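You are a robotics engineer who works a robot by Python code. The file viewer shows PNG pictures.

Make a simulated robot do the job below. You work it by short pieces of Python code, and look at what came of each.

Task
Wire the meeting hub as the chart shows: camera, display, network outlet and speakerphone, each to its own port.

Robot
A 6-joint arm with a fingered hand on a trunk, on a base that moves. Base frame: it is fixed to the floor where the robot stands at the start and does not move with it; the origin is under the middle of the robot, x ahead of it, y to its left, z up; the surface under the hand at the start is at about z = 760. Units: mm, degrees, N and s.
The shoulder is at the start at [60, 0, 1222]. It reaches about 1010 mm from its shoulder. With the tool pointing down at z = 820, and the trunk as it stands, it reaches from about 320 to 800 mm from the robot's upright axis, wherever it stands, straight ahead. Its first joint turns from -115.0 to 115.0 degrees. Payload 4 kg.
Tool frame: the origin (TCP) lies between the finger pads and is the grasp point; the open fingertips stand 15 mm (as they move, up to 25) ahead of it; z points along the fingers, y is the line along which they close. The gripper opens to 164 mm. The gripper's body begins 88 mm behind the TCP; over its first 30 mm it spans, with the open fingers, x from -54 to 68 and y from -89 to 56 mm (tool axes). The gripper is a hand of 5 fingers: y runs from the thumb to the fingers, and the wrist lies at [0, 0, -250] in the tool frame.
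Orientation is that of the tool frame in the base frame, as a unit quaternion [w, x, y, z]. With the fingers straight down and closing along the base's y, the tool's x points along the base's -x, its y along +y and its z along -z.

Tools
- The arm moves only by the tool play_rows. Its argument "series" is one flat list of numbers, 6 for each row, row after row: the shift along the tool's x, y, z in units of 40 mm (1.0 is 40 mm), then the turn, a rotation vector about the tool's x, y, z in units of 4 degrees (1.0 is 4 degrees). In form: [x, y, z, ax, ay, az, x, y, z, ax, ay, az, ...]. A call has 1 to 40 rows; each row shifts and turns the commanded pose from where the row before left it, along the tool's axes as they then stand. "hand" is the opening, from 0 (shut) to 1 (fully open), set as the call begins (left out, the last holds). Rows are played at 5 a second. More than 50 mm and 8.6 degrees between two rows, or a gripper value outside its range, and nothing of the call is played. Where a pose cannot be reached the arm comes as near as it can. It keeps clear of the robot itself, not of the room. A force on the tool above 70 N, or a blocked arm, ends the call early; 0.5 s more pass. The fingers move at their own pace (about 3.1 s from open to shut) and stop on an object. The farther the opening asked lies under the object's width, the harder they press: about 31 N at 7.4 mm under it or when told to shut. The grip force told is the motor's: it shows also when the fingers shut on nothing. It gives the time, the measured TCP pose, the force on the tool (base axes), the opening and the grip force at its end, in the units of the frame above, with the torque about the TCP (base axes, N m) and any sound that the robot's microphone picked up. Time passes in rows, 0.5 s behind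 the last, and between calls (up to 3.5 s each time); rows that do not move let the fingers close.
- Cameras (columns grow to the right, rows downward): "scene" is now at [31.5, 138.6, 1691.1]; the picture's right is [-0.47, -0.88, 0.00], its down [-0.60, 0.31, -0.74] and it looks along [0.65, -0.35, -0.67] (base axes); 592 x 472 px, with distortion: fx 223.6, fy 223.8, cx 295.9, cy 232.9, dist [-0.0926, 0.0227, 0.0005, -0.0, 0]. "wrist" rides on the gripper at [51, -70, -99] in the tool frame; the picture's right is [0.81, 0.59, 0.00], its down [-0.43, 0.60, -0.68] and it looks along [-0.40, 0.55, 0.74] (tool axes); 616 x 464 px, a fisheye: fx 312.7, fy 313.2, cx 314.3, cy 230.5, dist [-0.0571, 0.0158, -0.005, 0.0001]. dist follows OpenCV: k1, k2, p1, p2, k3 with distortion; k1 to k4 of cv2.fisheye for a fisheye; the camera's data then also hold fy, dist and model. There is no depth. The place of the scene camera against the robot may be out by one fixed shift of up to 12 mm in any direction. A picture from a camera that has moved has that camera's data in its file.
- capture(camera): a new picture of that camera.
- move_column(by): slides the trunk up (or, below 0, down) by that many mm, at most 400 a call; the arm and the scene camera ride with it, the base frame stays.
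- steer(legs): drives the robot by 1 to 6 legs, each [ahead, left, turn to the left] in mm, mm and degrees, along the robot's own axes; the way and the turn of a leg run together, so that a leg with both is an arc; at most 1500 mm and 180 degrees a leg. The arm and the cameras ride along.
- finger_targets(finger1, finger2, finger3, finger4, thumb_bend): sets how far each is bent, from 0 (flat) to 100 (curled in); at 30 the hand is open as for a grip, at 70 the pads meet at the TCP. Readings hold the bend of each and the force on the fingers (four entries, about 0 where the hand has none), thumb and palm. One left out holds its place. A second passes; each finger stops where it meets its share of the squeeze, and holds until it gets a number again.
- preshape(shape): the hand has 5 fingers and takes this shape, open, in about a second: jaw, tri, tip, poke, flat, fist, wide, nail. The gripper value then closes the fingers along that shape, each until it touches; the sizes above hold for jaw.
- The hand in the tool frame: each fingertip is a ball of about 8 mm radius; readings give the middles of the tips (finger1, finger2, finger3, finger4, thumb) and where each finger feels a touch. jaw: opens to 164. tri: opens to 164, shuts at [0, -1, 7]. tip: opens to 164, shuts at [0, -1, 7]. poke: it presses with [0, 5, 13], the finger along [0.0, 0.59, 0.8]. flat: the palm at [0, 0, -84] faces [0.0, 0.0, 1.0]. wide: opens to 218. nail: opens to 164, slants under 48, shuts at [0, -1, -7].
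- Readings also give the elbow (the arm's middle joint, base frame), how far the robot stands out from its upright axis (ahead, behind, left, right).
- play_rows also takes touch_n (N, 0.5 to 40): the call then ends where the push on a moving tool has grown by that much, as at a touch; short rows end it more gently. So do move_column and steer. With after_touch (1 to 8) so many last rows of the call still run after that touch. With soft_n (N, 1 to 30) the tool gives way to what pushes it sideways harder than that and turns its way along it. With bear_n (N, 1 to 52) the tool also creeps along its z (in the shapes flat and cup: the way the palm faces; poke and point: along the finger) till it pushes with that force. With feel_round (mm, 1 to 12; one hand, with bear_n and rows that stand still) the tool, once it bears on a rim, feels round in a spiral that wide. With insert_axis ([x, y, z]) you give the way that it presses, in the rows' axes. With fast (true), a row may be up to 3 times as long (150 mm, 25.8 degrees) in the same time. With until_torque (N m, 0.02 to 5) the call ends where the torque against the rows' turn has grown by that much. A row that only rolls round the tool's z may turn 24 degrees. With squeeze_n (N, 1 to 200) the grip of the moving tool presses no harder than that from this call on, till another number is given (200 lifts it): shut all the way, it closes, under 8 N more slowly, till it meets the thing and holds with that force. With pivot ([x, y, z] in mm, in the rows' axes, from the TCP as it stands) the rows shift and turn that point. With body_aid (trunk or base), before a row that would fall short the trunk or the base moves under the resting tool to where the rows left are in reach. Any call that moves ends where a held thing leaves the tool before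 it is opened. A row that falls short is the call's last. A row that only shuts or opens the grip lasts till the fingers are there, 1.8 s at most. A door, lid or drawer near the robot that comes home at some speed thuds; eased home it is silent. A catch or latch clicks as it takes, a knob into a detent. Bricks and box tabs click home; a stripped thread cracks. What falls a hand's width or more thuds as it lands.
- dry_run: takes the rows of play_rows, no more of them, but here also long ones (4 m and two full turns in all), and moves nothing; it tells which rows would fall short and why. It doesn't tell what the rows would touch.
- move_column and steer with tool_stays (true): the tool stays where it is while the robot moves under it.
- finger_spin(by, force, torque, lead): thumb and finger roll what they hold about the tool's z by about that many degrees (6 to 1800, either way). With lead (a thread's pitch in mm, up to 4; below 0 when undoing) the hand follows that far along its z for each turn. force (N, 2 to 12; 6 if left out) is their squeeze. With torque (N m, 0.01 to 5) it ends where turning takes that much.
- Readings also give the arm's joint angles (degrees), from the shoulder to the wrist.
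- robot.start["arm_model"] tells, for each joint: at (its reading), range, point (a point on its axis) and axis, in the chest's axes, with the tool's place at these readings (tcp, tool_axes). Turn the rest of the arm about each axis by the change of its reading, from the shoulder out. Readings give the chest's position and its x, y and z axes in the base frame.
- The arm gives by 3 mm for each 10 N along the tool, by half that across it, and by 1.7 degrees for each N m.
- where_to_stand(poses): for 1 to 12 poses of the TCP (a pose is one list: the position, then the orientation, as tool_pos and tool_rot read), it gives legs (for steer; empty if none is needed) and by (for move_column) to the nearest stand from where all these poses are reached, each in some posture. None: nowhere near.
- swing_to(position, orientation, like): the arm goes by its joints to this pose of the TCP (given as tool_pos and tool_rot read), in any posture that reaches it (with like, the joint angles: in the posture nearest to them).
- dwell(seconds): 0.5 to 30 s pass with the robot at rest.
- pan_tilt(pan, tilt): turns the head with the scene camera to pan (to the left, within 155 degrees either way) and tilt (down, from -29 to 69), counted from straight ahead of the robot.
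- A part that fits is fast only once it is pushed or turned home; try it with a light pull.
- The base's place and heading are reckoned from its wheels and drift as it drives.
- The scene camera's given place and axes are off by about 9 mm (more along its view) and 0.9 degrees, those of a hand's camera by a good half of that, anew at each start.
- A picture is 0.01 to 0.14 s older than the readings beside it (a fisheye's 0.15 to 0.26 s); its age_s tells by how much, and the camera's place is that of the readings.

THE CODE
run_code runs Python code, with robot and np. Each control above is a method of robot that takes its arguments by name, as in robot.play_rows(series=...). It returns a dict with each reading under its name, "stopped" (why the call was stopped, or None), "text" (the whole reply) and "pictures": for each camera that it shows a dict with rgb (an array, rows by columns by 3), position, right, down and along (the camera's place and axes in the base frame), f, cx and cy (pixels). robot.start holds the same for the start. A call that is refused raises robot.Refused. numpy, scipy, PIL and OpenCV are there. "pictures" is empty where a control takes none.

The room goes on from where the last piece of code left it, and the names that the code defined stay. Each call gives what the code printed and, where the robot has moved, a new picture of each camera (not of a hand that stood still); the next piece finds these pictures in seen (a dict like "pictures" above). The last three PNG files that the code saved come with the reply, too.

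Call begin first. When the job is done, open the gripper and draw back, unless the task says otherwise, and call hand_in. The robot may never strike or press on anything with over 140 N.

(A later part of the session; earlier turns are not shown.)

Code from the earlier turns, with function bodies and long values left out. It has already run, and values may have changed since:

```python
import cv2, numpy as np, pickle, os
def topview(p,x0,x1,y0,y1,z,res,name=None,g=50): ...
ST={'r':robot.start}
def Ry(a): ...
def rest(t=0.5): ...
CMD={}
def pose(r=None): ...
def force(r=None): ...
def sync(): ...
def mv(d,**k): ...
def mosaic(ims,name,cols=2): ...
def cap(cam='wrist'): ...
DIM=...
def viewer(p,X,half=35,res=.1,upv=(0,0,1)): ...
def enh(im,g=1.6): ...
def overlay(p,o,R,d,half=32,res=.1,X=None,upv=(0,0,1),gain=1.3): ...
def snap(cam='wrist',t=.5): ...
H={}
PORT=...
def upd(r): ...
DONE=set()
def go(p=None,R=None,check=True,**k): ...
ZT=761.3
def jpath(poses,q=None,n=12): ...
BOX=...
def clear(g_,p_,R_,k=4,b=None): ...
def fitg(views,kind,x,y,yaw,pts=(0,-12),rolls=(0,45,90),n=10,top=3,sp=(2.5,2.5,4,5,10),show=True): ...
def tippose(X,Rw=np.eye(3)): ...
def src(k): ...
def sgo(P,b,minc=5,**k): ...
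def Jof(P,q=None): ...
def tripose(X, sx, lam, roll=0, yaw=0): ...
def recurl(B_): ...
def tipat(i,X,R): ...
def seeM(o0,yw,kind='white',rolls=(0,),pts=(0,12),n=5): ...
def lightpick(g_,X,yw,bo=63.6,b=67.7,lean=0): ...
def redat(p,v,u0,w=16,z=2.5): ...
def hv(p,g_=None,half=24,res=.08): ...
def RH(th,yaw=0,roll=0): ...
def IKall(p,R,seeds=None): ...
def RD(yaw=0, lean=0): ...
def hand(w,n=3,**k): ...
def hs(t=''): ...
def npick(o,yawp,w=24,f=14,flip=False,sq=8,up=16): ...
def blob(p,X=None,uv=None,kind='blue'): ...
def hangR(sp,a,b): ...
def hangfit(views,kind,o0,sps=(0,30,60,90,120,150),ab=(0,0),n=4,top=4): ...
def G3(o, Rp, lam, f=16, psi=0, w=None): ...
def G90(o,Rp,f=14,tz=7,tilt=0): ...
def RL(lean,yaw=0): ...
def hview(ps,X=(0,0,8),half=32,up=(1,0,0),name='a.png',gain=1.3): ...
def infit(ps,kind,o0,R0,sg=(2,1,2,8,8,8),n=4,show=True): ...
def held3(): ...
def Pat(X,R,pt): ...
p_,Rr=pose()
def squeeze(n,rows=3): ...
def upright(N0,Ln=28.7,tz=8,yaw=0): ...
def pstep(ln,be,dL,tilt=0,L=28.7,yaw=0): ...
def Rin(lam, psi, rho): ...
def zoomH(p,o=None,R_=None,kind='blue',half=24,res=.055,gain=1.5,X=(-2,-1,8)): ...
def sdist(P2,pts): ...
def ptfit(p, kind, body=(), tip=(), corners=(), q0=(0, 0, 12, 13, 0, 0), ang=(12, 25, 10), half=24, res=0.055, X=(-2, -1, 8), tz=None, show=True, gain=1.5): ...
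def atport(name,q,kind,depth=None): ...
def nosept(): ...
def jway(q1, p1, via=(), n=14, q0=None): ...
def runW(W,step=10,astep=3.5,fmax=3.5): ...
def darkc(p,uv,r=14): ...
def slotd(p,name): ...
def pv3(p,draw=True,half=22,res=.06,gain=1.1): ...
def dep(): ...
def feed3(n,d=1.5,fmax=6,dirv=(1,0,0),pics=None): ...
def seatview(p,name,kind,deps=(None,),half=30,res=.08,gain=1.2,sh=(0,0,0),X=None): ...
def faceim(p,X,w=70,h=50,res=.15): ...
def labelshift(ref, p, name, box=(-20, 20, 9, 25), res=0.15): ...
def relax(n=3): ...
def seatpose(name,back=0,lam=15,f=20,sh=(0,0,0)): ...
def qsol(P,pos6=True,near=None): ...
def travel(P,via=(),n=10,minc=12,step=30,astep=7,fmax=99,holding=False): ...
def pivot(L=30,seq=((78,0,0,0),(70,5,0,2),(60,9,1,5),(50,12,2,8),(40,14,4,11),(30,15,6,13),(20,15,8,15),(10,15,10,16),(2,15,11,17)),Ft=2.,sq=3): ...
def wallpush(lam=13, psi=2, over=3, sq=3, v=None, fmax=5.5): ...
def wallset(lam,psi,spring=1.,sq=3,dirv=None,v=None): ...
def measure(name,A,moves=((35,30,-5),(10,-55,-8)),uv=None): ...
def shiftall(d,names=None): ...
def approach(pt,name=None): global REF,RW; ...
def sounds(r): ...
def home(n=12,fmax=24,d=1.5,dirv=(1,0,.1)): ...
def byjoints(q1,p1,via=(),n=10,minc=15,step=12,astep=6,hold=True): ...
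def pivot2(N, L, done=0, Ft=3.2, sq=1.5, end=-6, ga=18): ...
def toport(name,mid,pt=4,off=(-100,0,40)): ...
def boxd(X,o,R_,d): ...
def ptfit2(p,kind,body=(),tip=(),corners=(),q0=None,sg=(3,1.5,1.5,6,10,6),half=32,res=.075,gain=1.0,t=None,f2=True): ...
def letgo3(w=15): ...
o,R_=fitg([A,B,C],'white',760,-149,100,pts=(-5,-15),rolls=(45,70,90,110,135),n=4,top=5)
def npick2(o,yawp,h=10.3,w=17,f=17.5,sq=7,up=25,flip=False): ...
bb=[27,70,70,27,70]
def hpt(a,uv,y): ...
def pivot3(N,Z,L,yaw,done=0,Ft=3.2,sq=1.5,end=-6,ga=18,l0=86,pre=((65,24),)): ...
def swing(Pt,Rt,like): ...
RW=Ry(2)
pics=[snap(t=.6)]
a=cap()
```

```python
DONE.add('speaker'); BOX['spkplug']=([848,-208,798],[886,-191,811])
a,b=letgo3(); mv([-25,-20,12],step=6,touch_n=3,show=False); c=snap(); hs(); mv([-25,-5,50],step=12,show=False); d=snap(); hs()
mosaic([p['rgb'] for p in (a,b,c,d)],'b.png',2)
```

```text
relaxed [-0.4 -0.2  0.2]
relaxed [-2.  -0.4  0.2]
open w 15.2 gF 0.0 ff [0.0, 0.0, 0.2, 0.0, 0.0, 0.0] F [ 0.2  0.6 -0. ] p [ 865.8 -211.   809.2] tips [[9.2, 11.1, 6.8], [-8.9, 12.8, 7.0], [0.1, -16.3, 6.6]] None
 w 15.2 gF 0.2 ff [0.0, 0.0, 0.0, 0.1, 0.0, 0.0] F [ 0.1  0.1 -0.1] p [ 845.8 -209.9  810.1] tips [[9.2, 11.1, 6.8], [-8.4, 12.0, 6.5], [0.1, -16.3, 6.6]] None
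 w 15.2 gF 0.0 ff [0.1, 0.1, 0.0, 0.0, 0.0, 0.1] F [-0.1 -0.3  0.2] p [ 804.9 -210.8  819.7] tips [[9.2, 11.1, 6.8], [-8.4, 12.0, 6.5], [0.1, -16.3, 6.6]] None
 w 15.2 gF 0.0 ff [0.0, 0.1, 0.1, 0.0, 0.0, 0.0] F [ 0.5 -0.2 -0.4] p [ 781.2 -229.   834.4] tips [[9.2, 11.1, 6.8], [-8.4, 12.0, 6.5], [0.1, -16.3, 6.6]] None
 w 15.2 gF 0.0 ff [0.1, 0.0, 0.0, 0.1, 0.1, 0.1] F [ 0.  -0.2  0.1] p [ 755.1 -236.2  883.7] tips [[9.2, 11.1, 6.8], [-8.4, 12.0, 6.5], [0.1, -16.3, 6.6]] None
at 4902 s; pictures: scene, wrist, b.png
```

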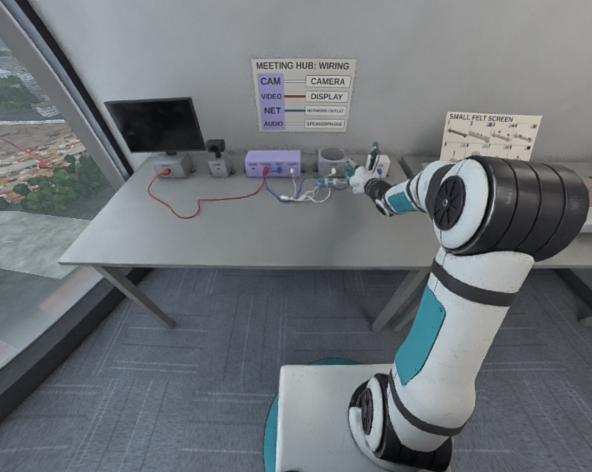

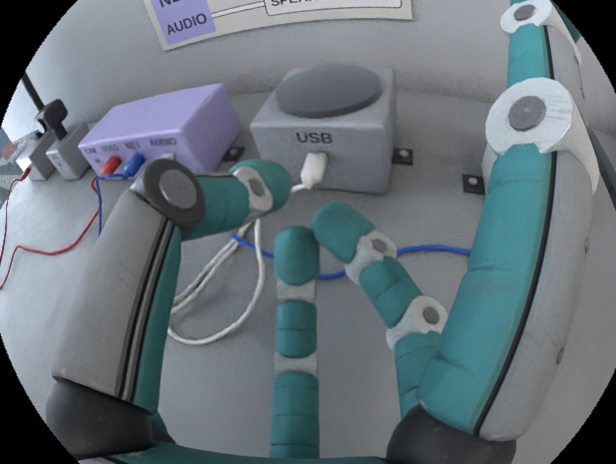

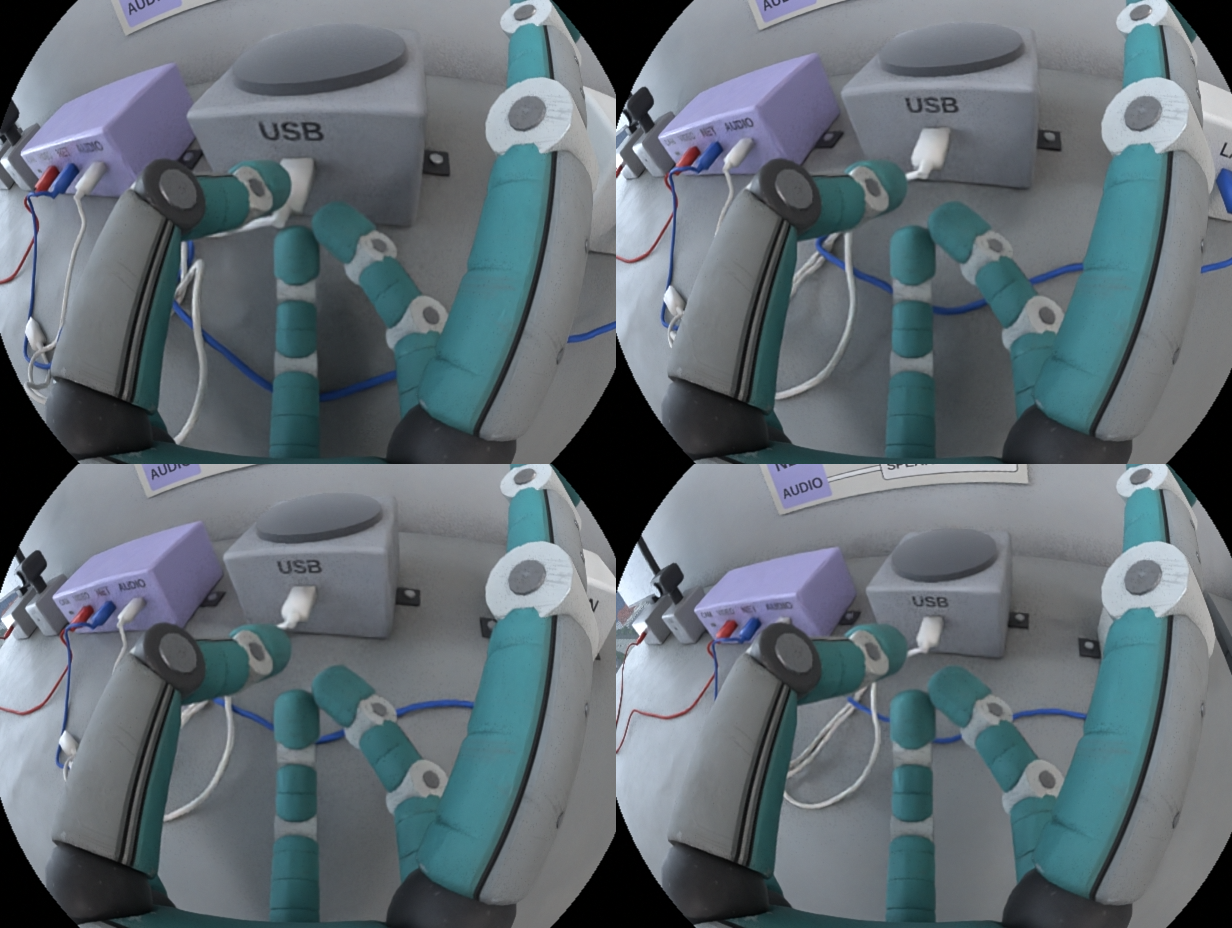

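```python
byjoints([0,68,5],[640,-90,880],n=10,step=30,astep=8,hold=False)
hand(130,6); go([660,-110,850],RD(0,10),show=False,step=25); A=snap(t=.7)
topview(A,580,880,-240,100,ZT+3,.33,'a.png'); 
go([690,-20,835],RD(0,10),show=False,step=25); B=snap(t=.7)
topview(B,580,880,-240,100,ZT+3,.33,'b.png');
```

```text
J [-12.  21.   0.  82.   0.  68.   5.]
at 4921 s; pictures: scene, wrist, a.png, b.png
```

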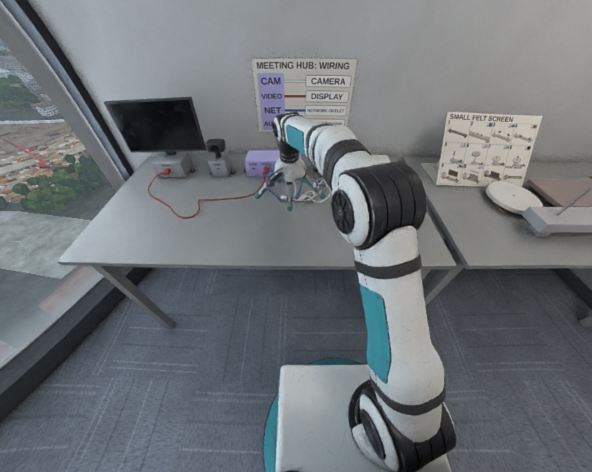

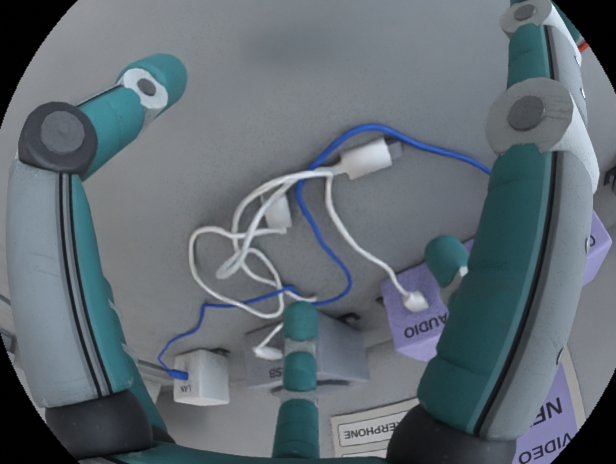

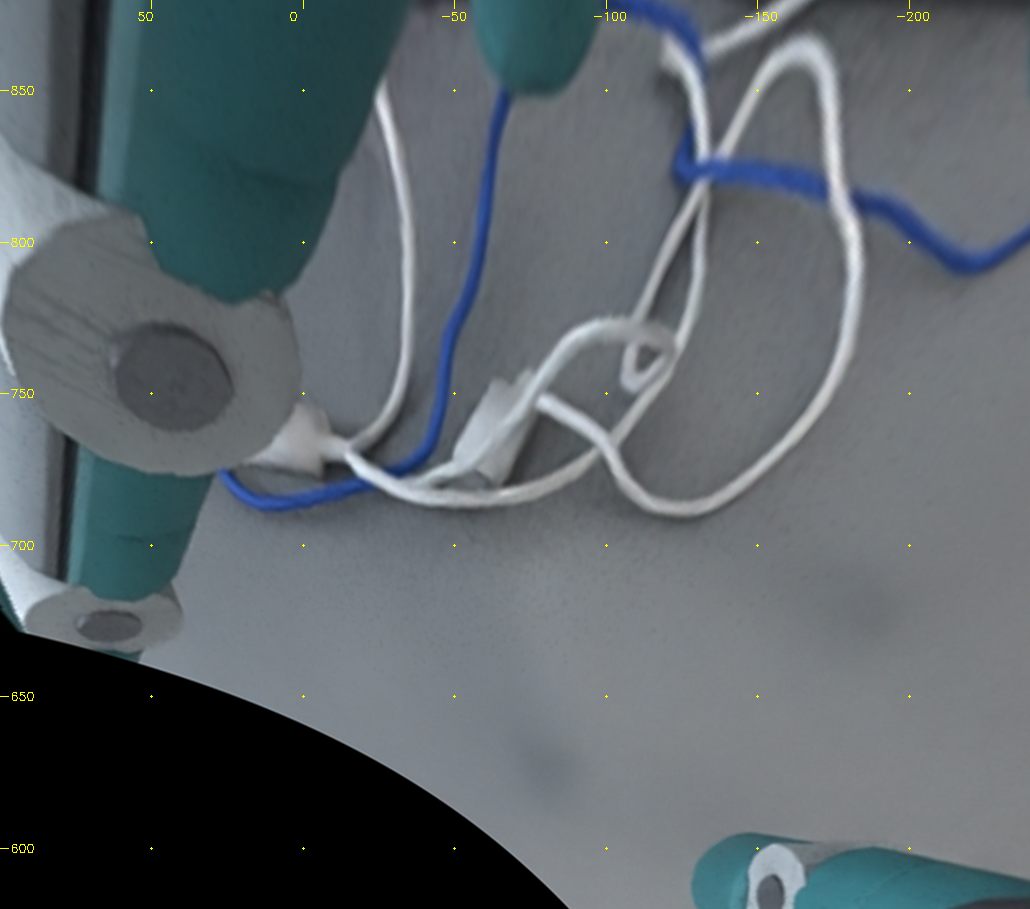

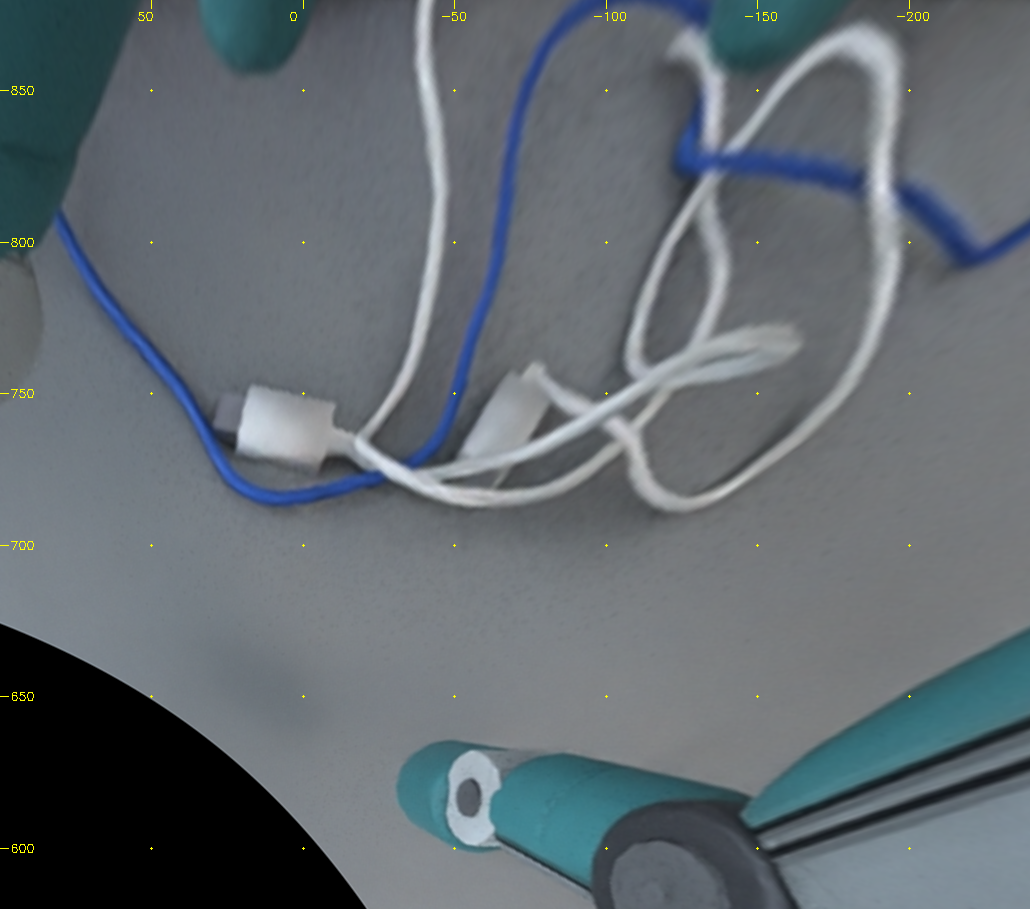

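```python
hand(80,5); go([715,-20,805],RD(0,8),show=False,step=20); C=snap(t=.7)
oa,Ra=fitg([B,C],'white',738,19,84,pts=(0,),rolls=(0,45,90),n=2,top=3); import shutil; shutil.copy('a.png','b.png')
go([720,-85,815],RD(0,5),show=False,step=20); D=snap(t=.7)
ob,Rb=fitg([A,B,C,D],'white',727,-58,145,pts=(0,),rolls=(0,45,90),n=2,top=3)
```

```text
2622 89 [740.2  20.4  77.5  -0.4  13.2  -0.1]
2622 89 [740.2  20.4  77.5  -0.4  13.2  -0.1]
2592 88 [740.1  20.4  77.5  -0.4  13.   -0.1]
3217 112 [724.5 -56.6 150.6   1.6  48.3  -0.7]
3217 112 [724.5 -56.6 150.6   1.6  48.3  -0.7]
3175 109 [724.3 -56.4 150.6   1.1  48.2  -0.5]
at 4927 s; pictures: scene, wrist, b.png
```

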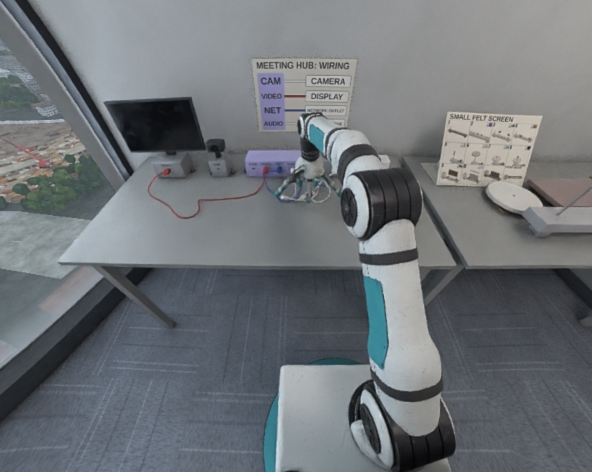

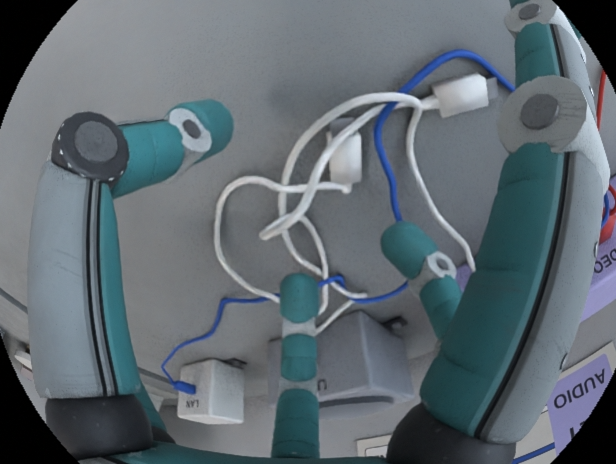

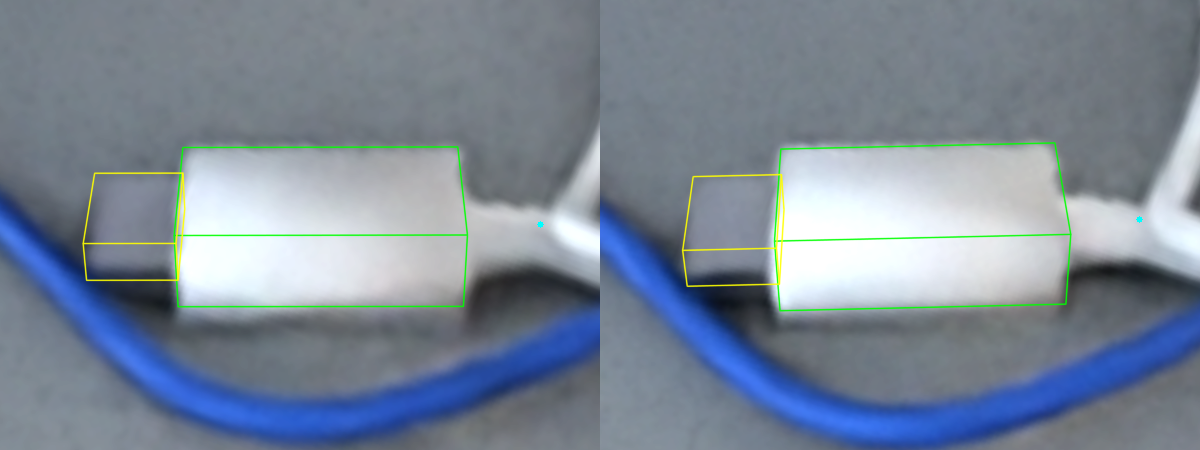

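View /a.png

```text
The path /a.png does not exist. Please provide a valid path.
```

```python
X=ob-Rb[:,0]*12
mosaic([enh(viewer(p,X,28,.12)[0],1.0) for p in (A,B,C,D)]+[cv2.resize(overlay(v,ob,Rb,DIM['white'],28,.12),viewer(A,X,28,.12)[0].shape[1::-1]) for v in (A,B,C,D)],'c.png',4)
```

```text
at 4927 s; pictures: c.png
```

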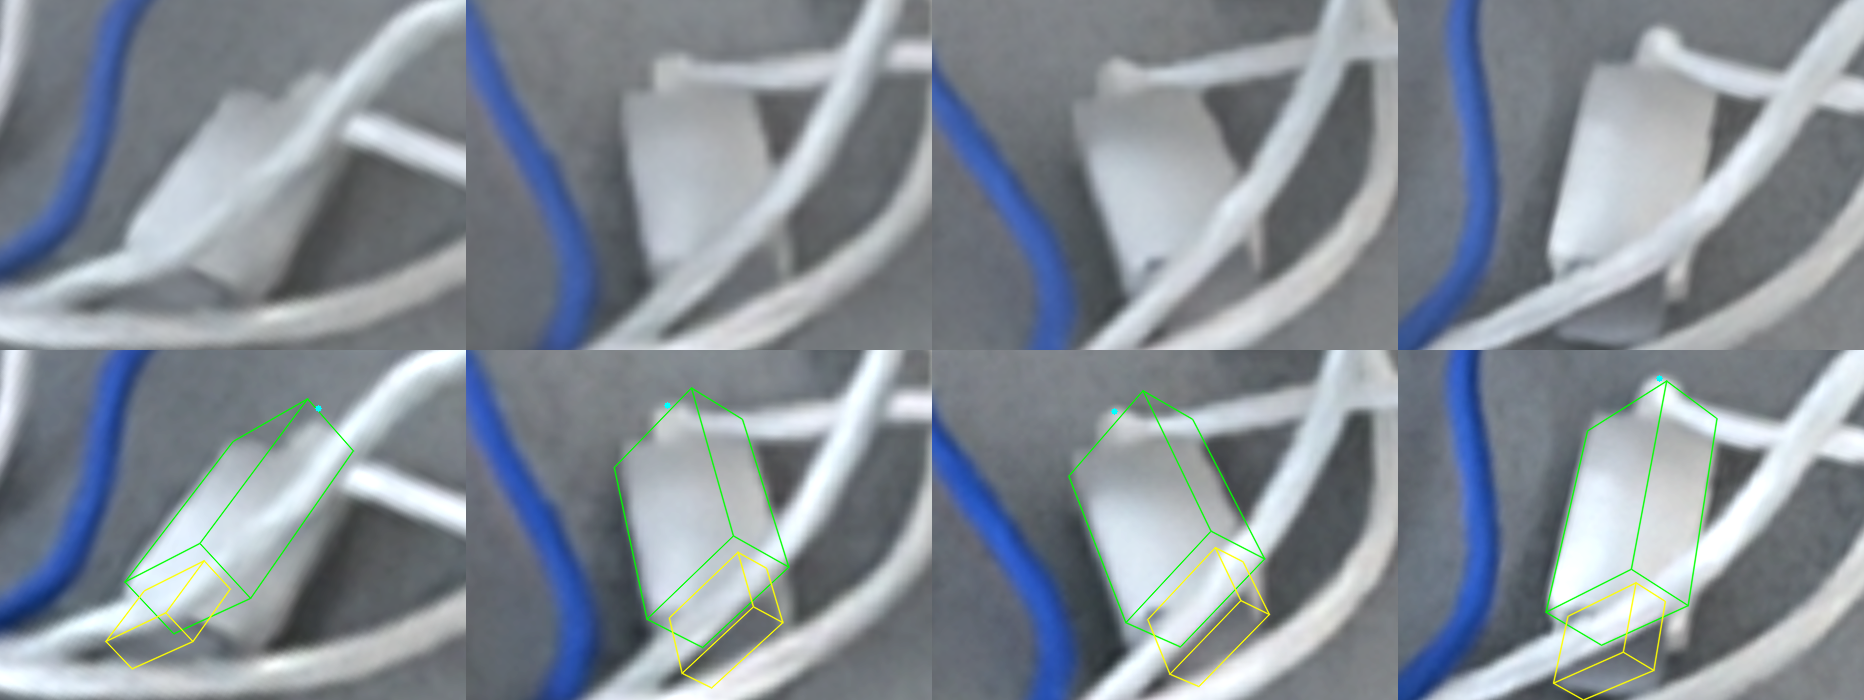

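```python
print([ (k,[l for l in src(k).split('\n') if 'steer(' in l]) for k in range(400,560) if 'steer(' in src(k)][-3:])
go([660,-140,860],RD(0,10),show=False,step=25)
print(ST['r']['robot x, y, heading'],ST['r']['stands out'])
r=upd(robot.steer(legs=[[0,190,0]])); rest(.5); sync(); print(r.get('stopped'),ST['r']['robot x, y, heading'],pose()[0].round(1))
r=upd(robot.move_column(by=50,tool_stays=True)); rest(.5); sync()
go([700,10,830],RD(0,12),show=False,step=25); A=snap(t=.7); go([722,0,805],RD(-10,4),show=False,step=20); B=snap(t=.7)
oa,Ra=fitg([A,B],'white',740,20,78,pts=(0,),rolls=(0,),n=2,top=2); topview(B,680,790,-70,70,ZT+2,.15,'b.png',g=20); print(ST['r']['joint angles'])
```

```text
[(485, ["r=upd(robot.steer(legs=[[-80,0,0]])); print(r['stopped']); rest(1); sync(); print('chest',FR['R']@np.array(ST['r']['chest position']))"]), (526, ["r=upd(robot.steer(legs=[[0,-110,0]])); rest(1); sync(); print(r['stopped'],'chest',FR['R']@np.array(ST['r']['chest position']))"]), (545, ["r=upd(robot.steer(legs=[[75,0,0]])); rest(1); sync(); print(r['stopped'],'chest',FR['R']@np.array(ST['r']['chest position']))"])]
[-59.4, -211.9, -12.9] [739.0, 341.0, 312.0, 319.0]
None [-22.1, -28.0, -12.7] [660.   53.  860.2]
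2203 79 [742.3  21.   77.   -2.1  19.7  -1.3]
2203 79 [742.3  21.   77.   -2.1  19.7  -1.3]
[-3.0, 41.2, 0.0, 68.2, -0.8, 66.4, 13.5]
at 4936 s; pictures: scene, wrist, a.png, b.png
```

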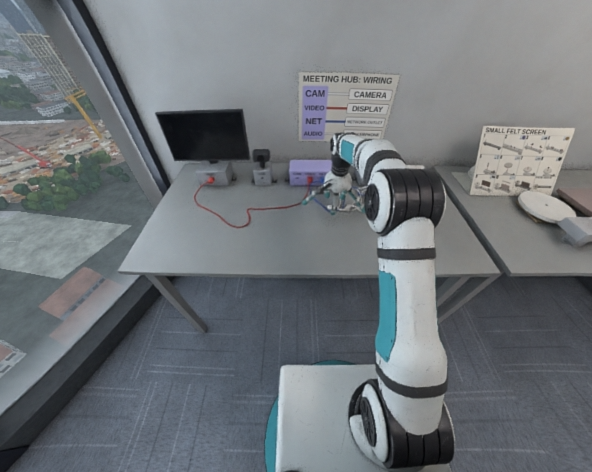

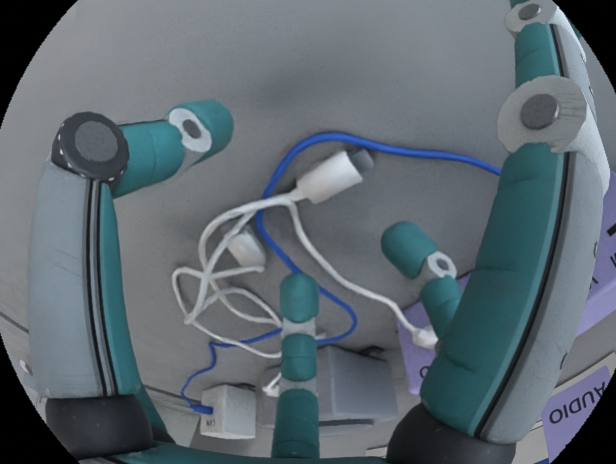

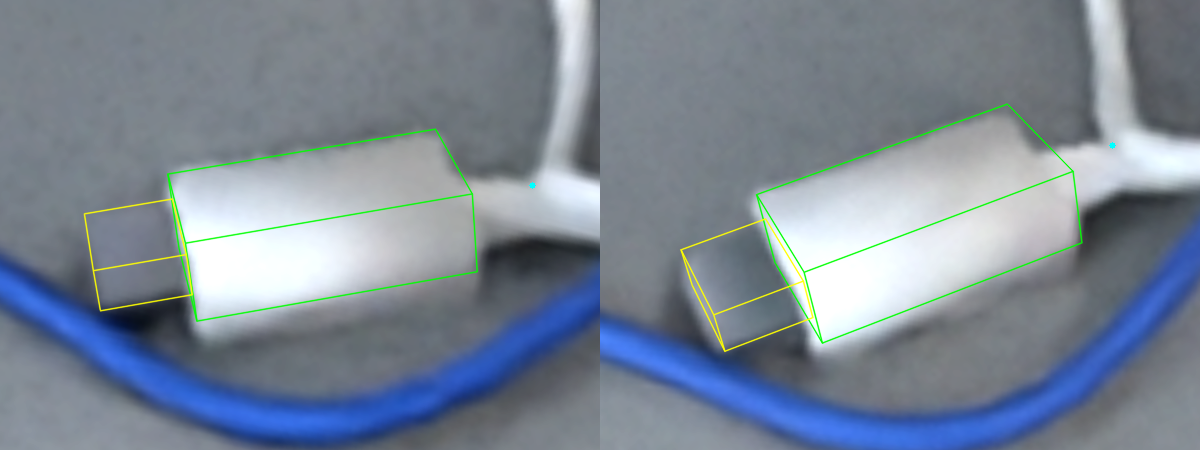

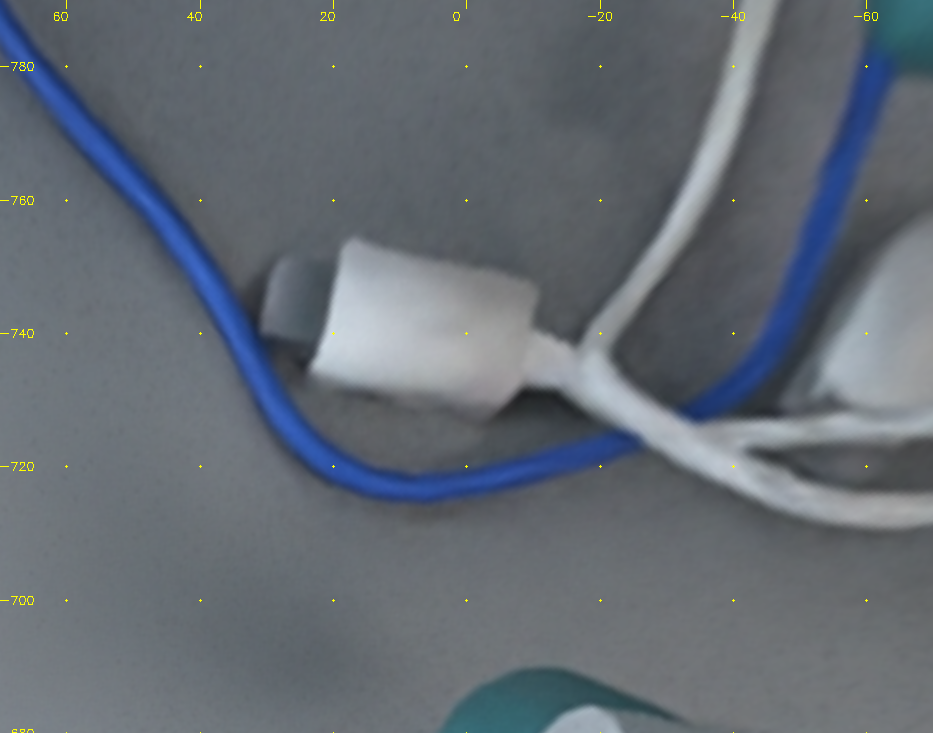

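```python
t=np.array(ST['r']['fingertips']); bb=list(ST['r']['bend'])
sgo(Pat([720.5,7,782],RD(0,22),t[4]),bb,step=10,minc=3); mv([0,0,-15],step=1.5,touch_n=1,show=False); rest(.4); p_,R_=pose(); print((p_+R_@t[4]).round(1),force().round(1))
mv([-8,0,-2],step=2,show=False); print(force().round(1)); mv([-14,0,0],step=3,show=False); mv([0,0,25],step=8,show=False)
go([715,10,825],RD(0,10),show=False,step=25); A=snap(t=.6); go([728,0,803],RD(-10,2),show=False,step=20); B=snap(t=.7)
oa,Ra=fitg([A,B],'white',742,21,78,pts=(0,),rolls=(0,),n=0,top=2,sp=(1,1,2,1,1)); topview(B,680,790,-70,70,ZT+4.3,.15,'b.png',g=10);
```

```text
clr (10.9, 'desk', 'f5.tip')
t 4940.4 pos [761.8   6.9 794. ] dcmd [0. 0. 0.] [0. 0. 0.] F [-0.1  1.   0.5] w 80.0 J [-4 37  0 80 -2 41  5] STOP: stopped in row 10: the force on the tool changed by as much as was asked; the commanded pose now lies on the row's line, as far along as the tool got []
Traceback (most recent call last):
  File "code591", line 2, in <module>
    sgo(Pat([720.5,7,782],RD(0,22),t[4]),bb,step=10,minc=3); mv([0,0,-15],step=1.5,touch_n=1,show=False); rest(.4); p_,R_=pose(); print((p_+R_@t[4]).round(1),force().round(1))
                                                                                                          ~~~~^^^^
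Refused: 0.4 is not a number from 0.5 to 30
at 4940 s; pictures: scene, wrist
```

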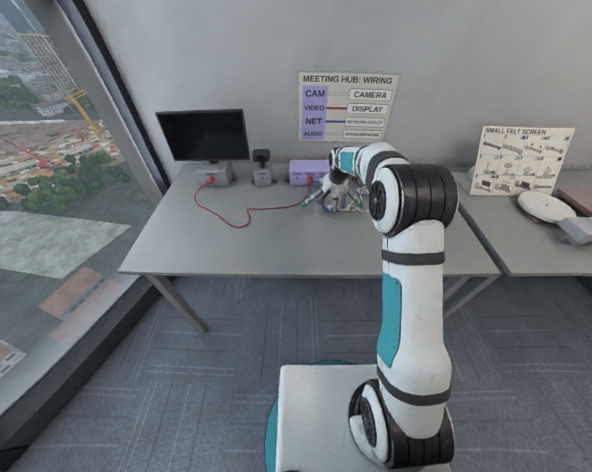

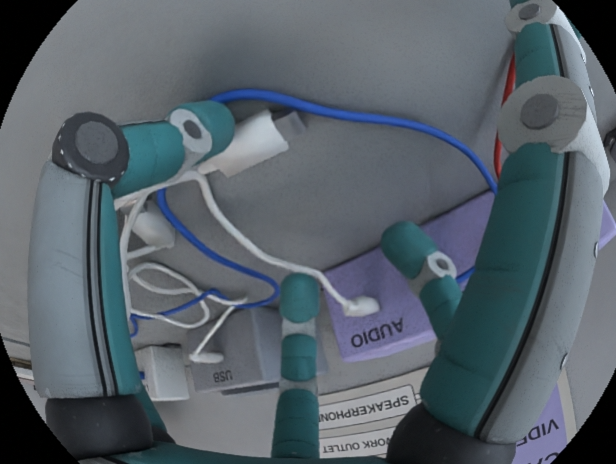

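```python
mv([-18,0,.7],step=3,show=False); mv([0,0,25],step=8,show=False)
go([715,10,825],RD(0,10),show=False,step=25); A=snap(t=.6); go([728,0,803],RD(-10,2),show=False,step=20); B=snap(t=.7)
oa,Ra=fitg([A,B],'white',742,21,78,pts=(0,),rolls=(0,),n=0,top=2,sp=(1,1,2,1,1)); topview(B,680,790,-70,70,ZT+4.3,.15,'b.png',g=10);
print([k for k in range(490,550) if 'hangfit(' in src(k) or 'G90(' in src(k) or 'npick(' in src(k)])
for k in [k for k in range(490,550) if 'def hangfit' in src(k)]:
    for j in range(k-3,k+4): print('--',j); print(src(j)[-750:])
```

```text
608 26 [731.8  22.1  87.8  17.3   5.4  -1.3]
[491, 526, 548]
at 4947 s; pictures: scene, wrist, a.png, b.png
```

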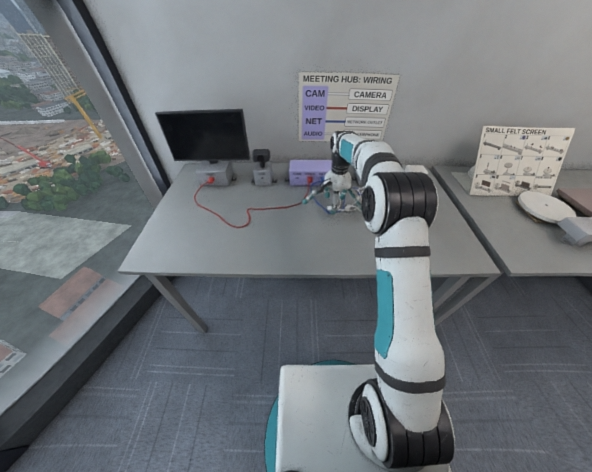

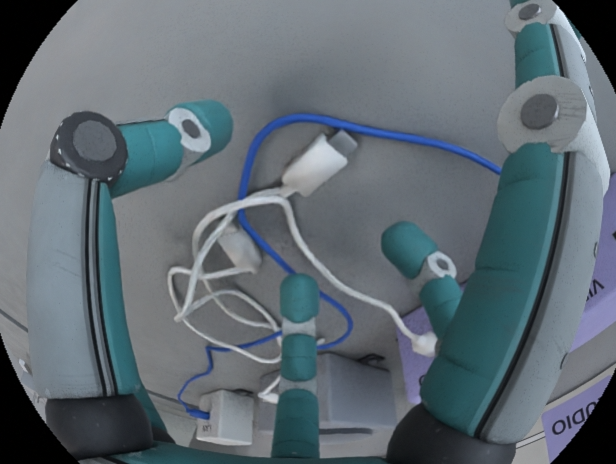

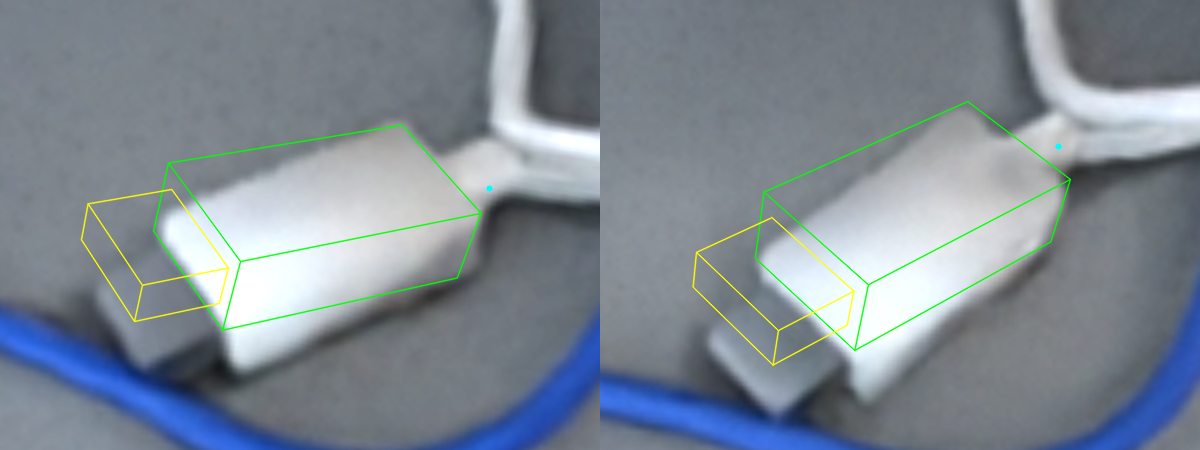

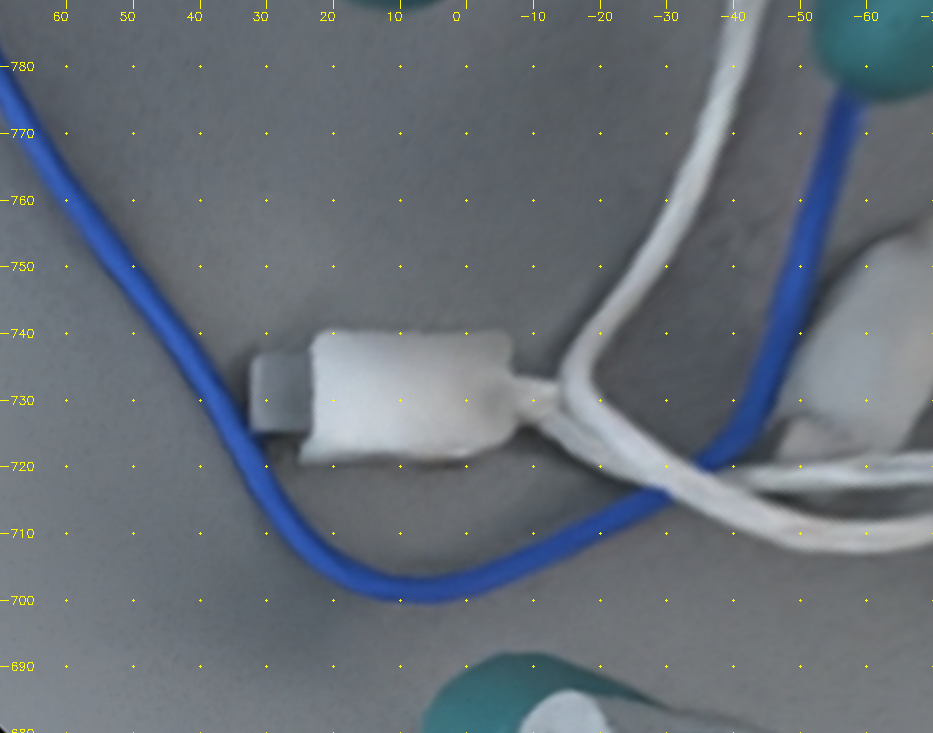

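```python
upd(robot.preshape(shape='nail')); npick([730.3,23.5],90,w=23,f=14,sq=10,up=22); bb=list(ST['r']['bend'])
def drag(pts,step=8,fmax=3,dl=40,R=None):
    for X in pts:
        X=np.array(X,float); p0=CMD['p'].copy(); n=int(np.ceil(np.linalg.norm(X-p0)/dl))
        for f in np.linspace(0,1,n+1)[1:]:
            go(p0+(X-p0)*f,CMD['R'] if R is None else R,step=step,show=False); F=force(); print(CMD['p'].round(),F.round(1),ST['r']['grip_width'],ST['r']['finger forces'][4])
            if np.linalg.norm(F)>fmax or ST['r']['finger forces'][4]<1: return False
    return True
if ST['r']['grip_width']>9: print(drag([(690,120,805),(600,330,805)],step=10))
S=robot.capture(camera='scene')['pictures']['scene']; a=snap(t=.5); mosaic([a['rgb']],'b.png',1)
```

```text
mid [-0.1 -2.5 -7.8] -7.1
err [-0.4 -0.3  1.1]
t 4960.4 pos [734.8   8.8 759.4] dcmd [0. 0. 0.] [0. 0. 0.] F [-0.4  0.   1.3] w 23.0 J [-3 49  0 60  0 70  3] STOP: stopped in row 10: the force on the tool changed by as much as was asked; the commanded pose now lies on the row's line, as far along as the tool got []
down w 22.9 gF 0.1 ff [0.1, 0.1, 0.1, 0.0, 0.8, 0.1] F [0.1 0.2 1.1] p [734.7   8.8 759.5] tips [[10.7, 15.8, -7.8], [-11.1, 14.7, -7.1], [0.1, -18.8, -7.1]] None
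shut w 14.2 gF 10.3 ff [1.8, 4.7, 4.8, 2.6, 9.4, 0.1] F [-0.5 -0.3  4.2] p [733.8   8.7 763.2] tips [[7.6, 12.9, -7.4], [-7.9, 12.8, -6.7], [-0.1, -14.0, -8.1]] None
up w 14.2 gF 9.9 ff [0.1, 4.7, 4.8, 0.0, 9.3, 0.1] F [ 0.1 -0.1 -0.3] p [733.2   9.  783.4] tips [[7.6, 12.9, -7.4], [-8.0, 13.4, -7.7], [-0.1, -14.0, -8.1]] None
[723.  37. 790.] [-1.  -0.3  0.3] 14.2 9.4
[712.  64. 795.] [ 0.4 -0.2  0.3] 14.2 9.2
[701.  92. 800.] [ 0.6 -0.3 -0.6] 14.2 9.3
[690. 120. 805.] [0.7 0.1 0.9] 14.2 9.3
[675. 155. 805.] [-0.4 -1.6  0.2] 14.2 9.3
[660. 190. 805.] [-0.1 -1.4 -0.6] 14.2 9.4
[645. 225. 805.] [ 0.4 -0.  -1.3] 14.1 9.9
[630. 260. 805.] [ 0.5  0.1 -0.2] 14.1 9.9
[615. 295. 805.] [ 0.9 -0.6 -0.3] 14.1 9.8
[600. 330. 805.] [ 0.8 -2.5 -0.2] 13.5 10.5
True
at 4980 s; pictures: scene, wrist, a.png, b.png
```

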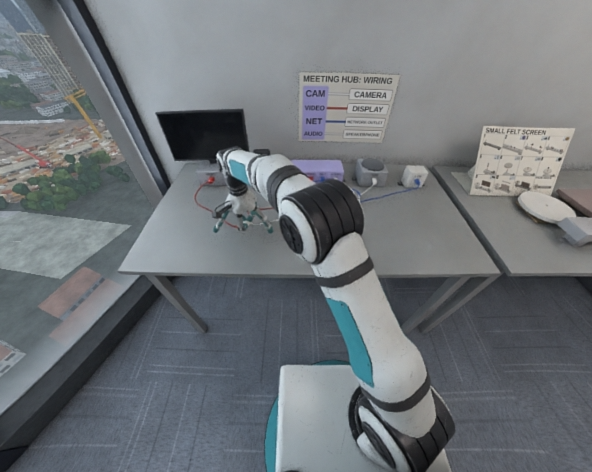

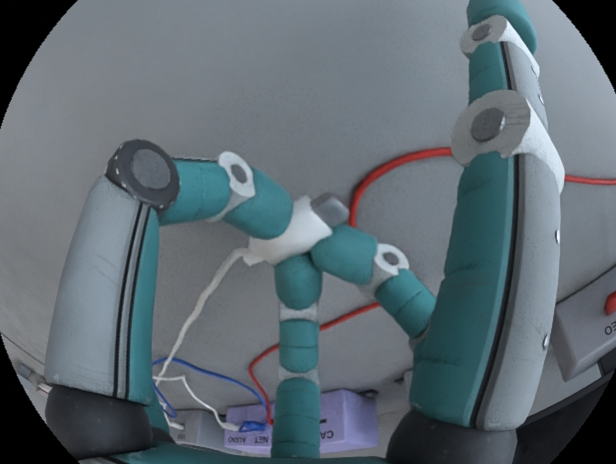

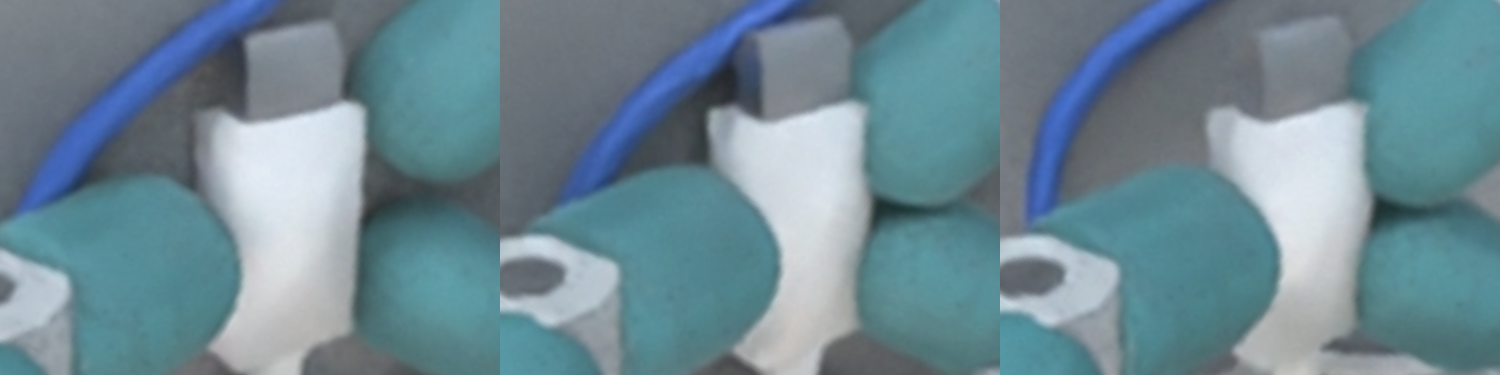

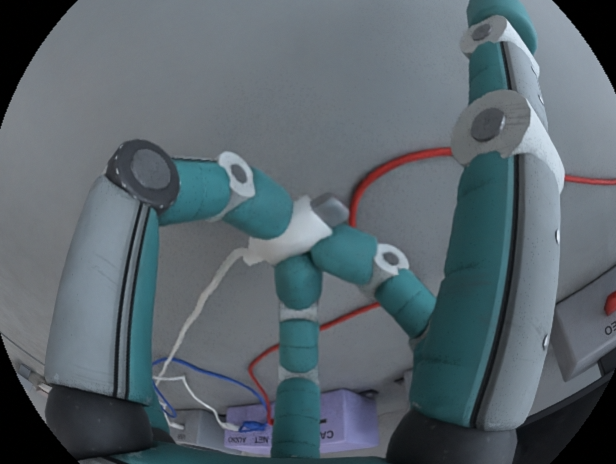

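```python
go([612,300,835],RD(-45,12),show=False,step=10); a=snap(t=.7); hs()
topview(a,600,900,-260,200,ZT+6,.42,'a.png'); mosaic([enh(viewer(a,np.array([790,-90,775.]),120,.27)[0],1.1)],'b.png',1)
```

```text
w 13.5 gF 10.0 ff [0.0, 5.4, 5.6, 0.0, 10.7, 0.0] F [ 0.2 -0.1 -0.1] p [610.6 299.5 834.8] tips [[7.6, 12.9, -7.4], [-8.1, 13.4, -7.0], [0.5, -15.0, -7.8]] None
at 4982 s; pictures: scene, wrist, a.png, b.png
```

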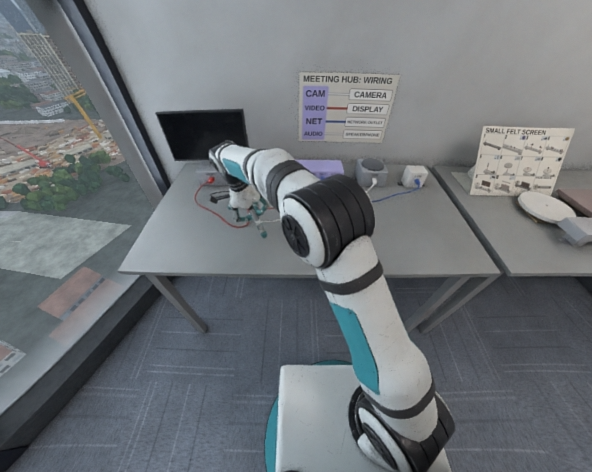

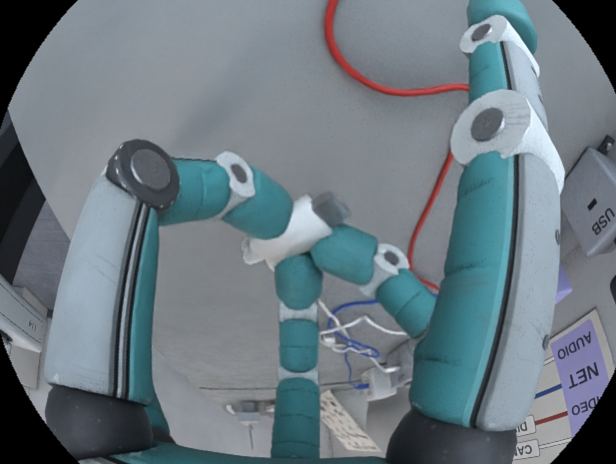

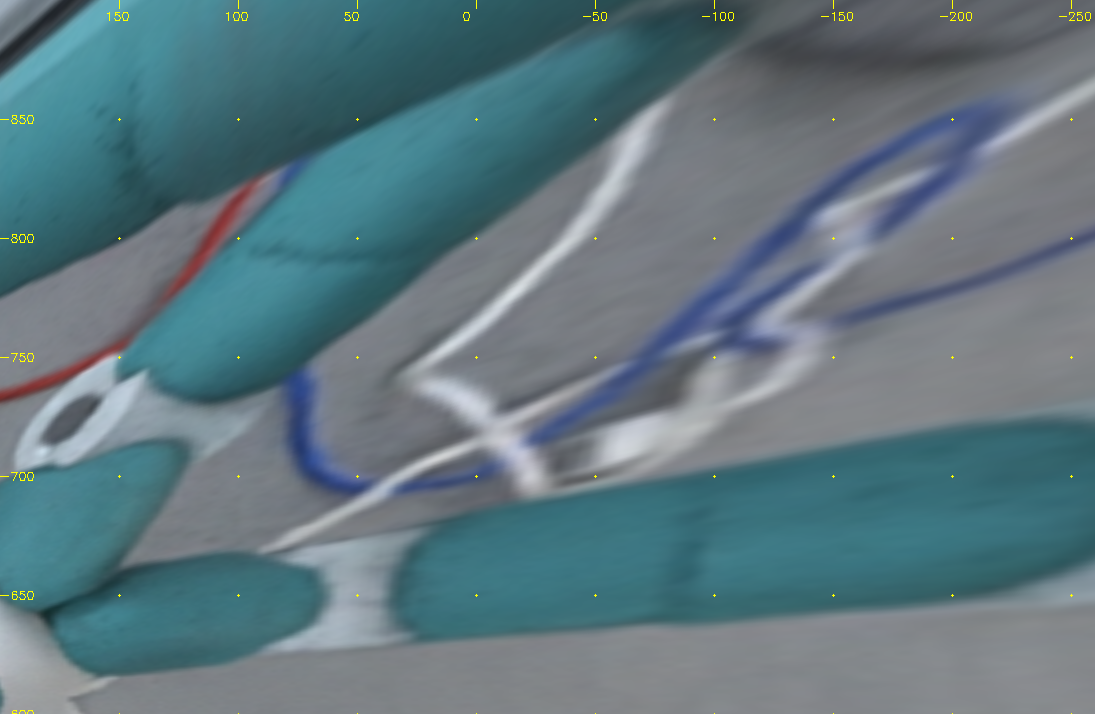

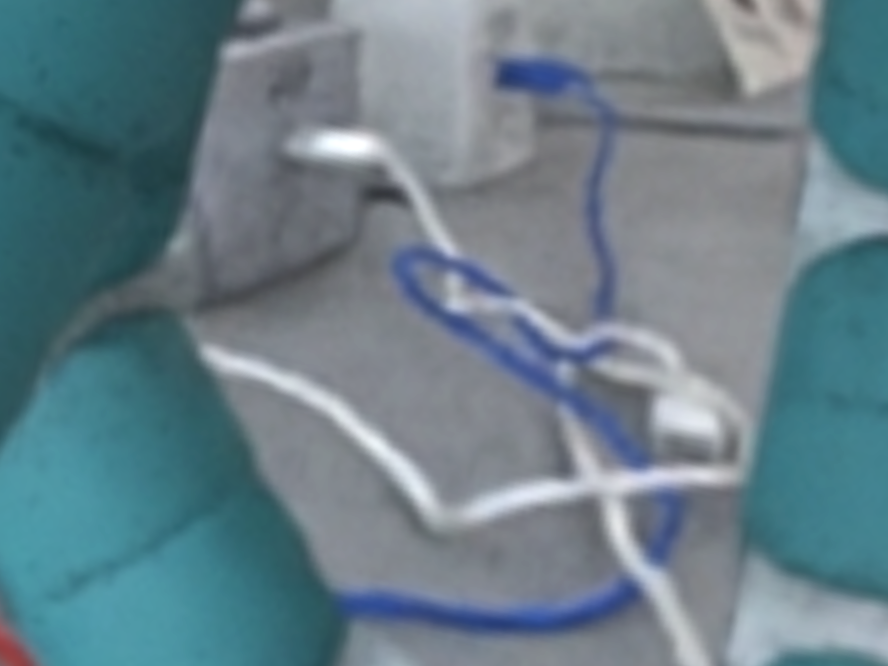

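```python
squeeze(14,3); go([612,310,825],RD(-25,10),show=False,step=10); pics=[]
for i in range(10):
    mv([0,18,0],step=4,show=False); rest(.5); F=force(); pics.append(cap()); print(CMD['p'].round(),F.round(1),ST['r']['grip_width'])
    if np.linalg.norm(F)>4.5 or ST['r']['finger forces'][4]<1: break
mosaic([enh(viewer(p,np.array([770,-70,775.]),130,.5)[0],1.1) for p in pics[-9:]],'a.png',3)
```

```text
[612. 328. 825.] [ 0.4 -1.6 -0.2] 13.3
[612. 346. 825.] [ 0.8 -2.  -0.5] 13.3
[612. 364. 825.] [ 0.9 -2.2 -0.4] 13.2
[612. 382. 825.] [ 0.1 -1.2 -0.4] 12.8
[612. 400. 825.] [ 0.5 -1.2 -0.3] 13.5
[612. 418. 825.] [0.3 0.1 0.2] 13.6
[612. 436. 825.] [-0.  -0.2 -0.1] 13.6
[612. 454. 825.] [ 0.5 -0.2 -0. ] 13.6
[612. 472. 825.] [ 0.   0.  -0.2] 13.6
[612. 490. 825.] [-0.2 -0.3 -0.1] 13.4
at 5003 s; pictures: scene, wrist, a.png
```

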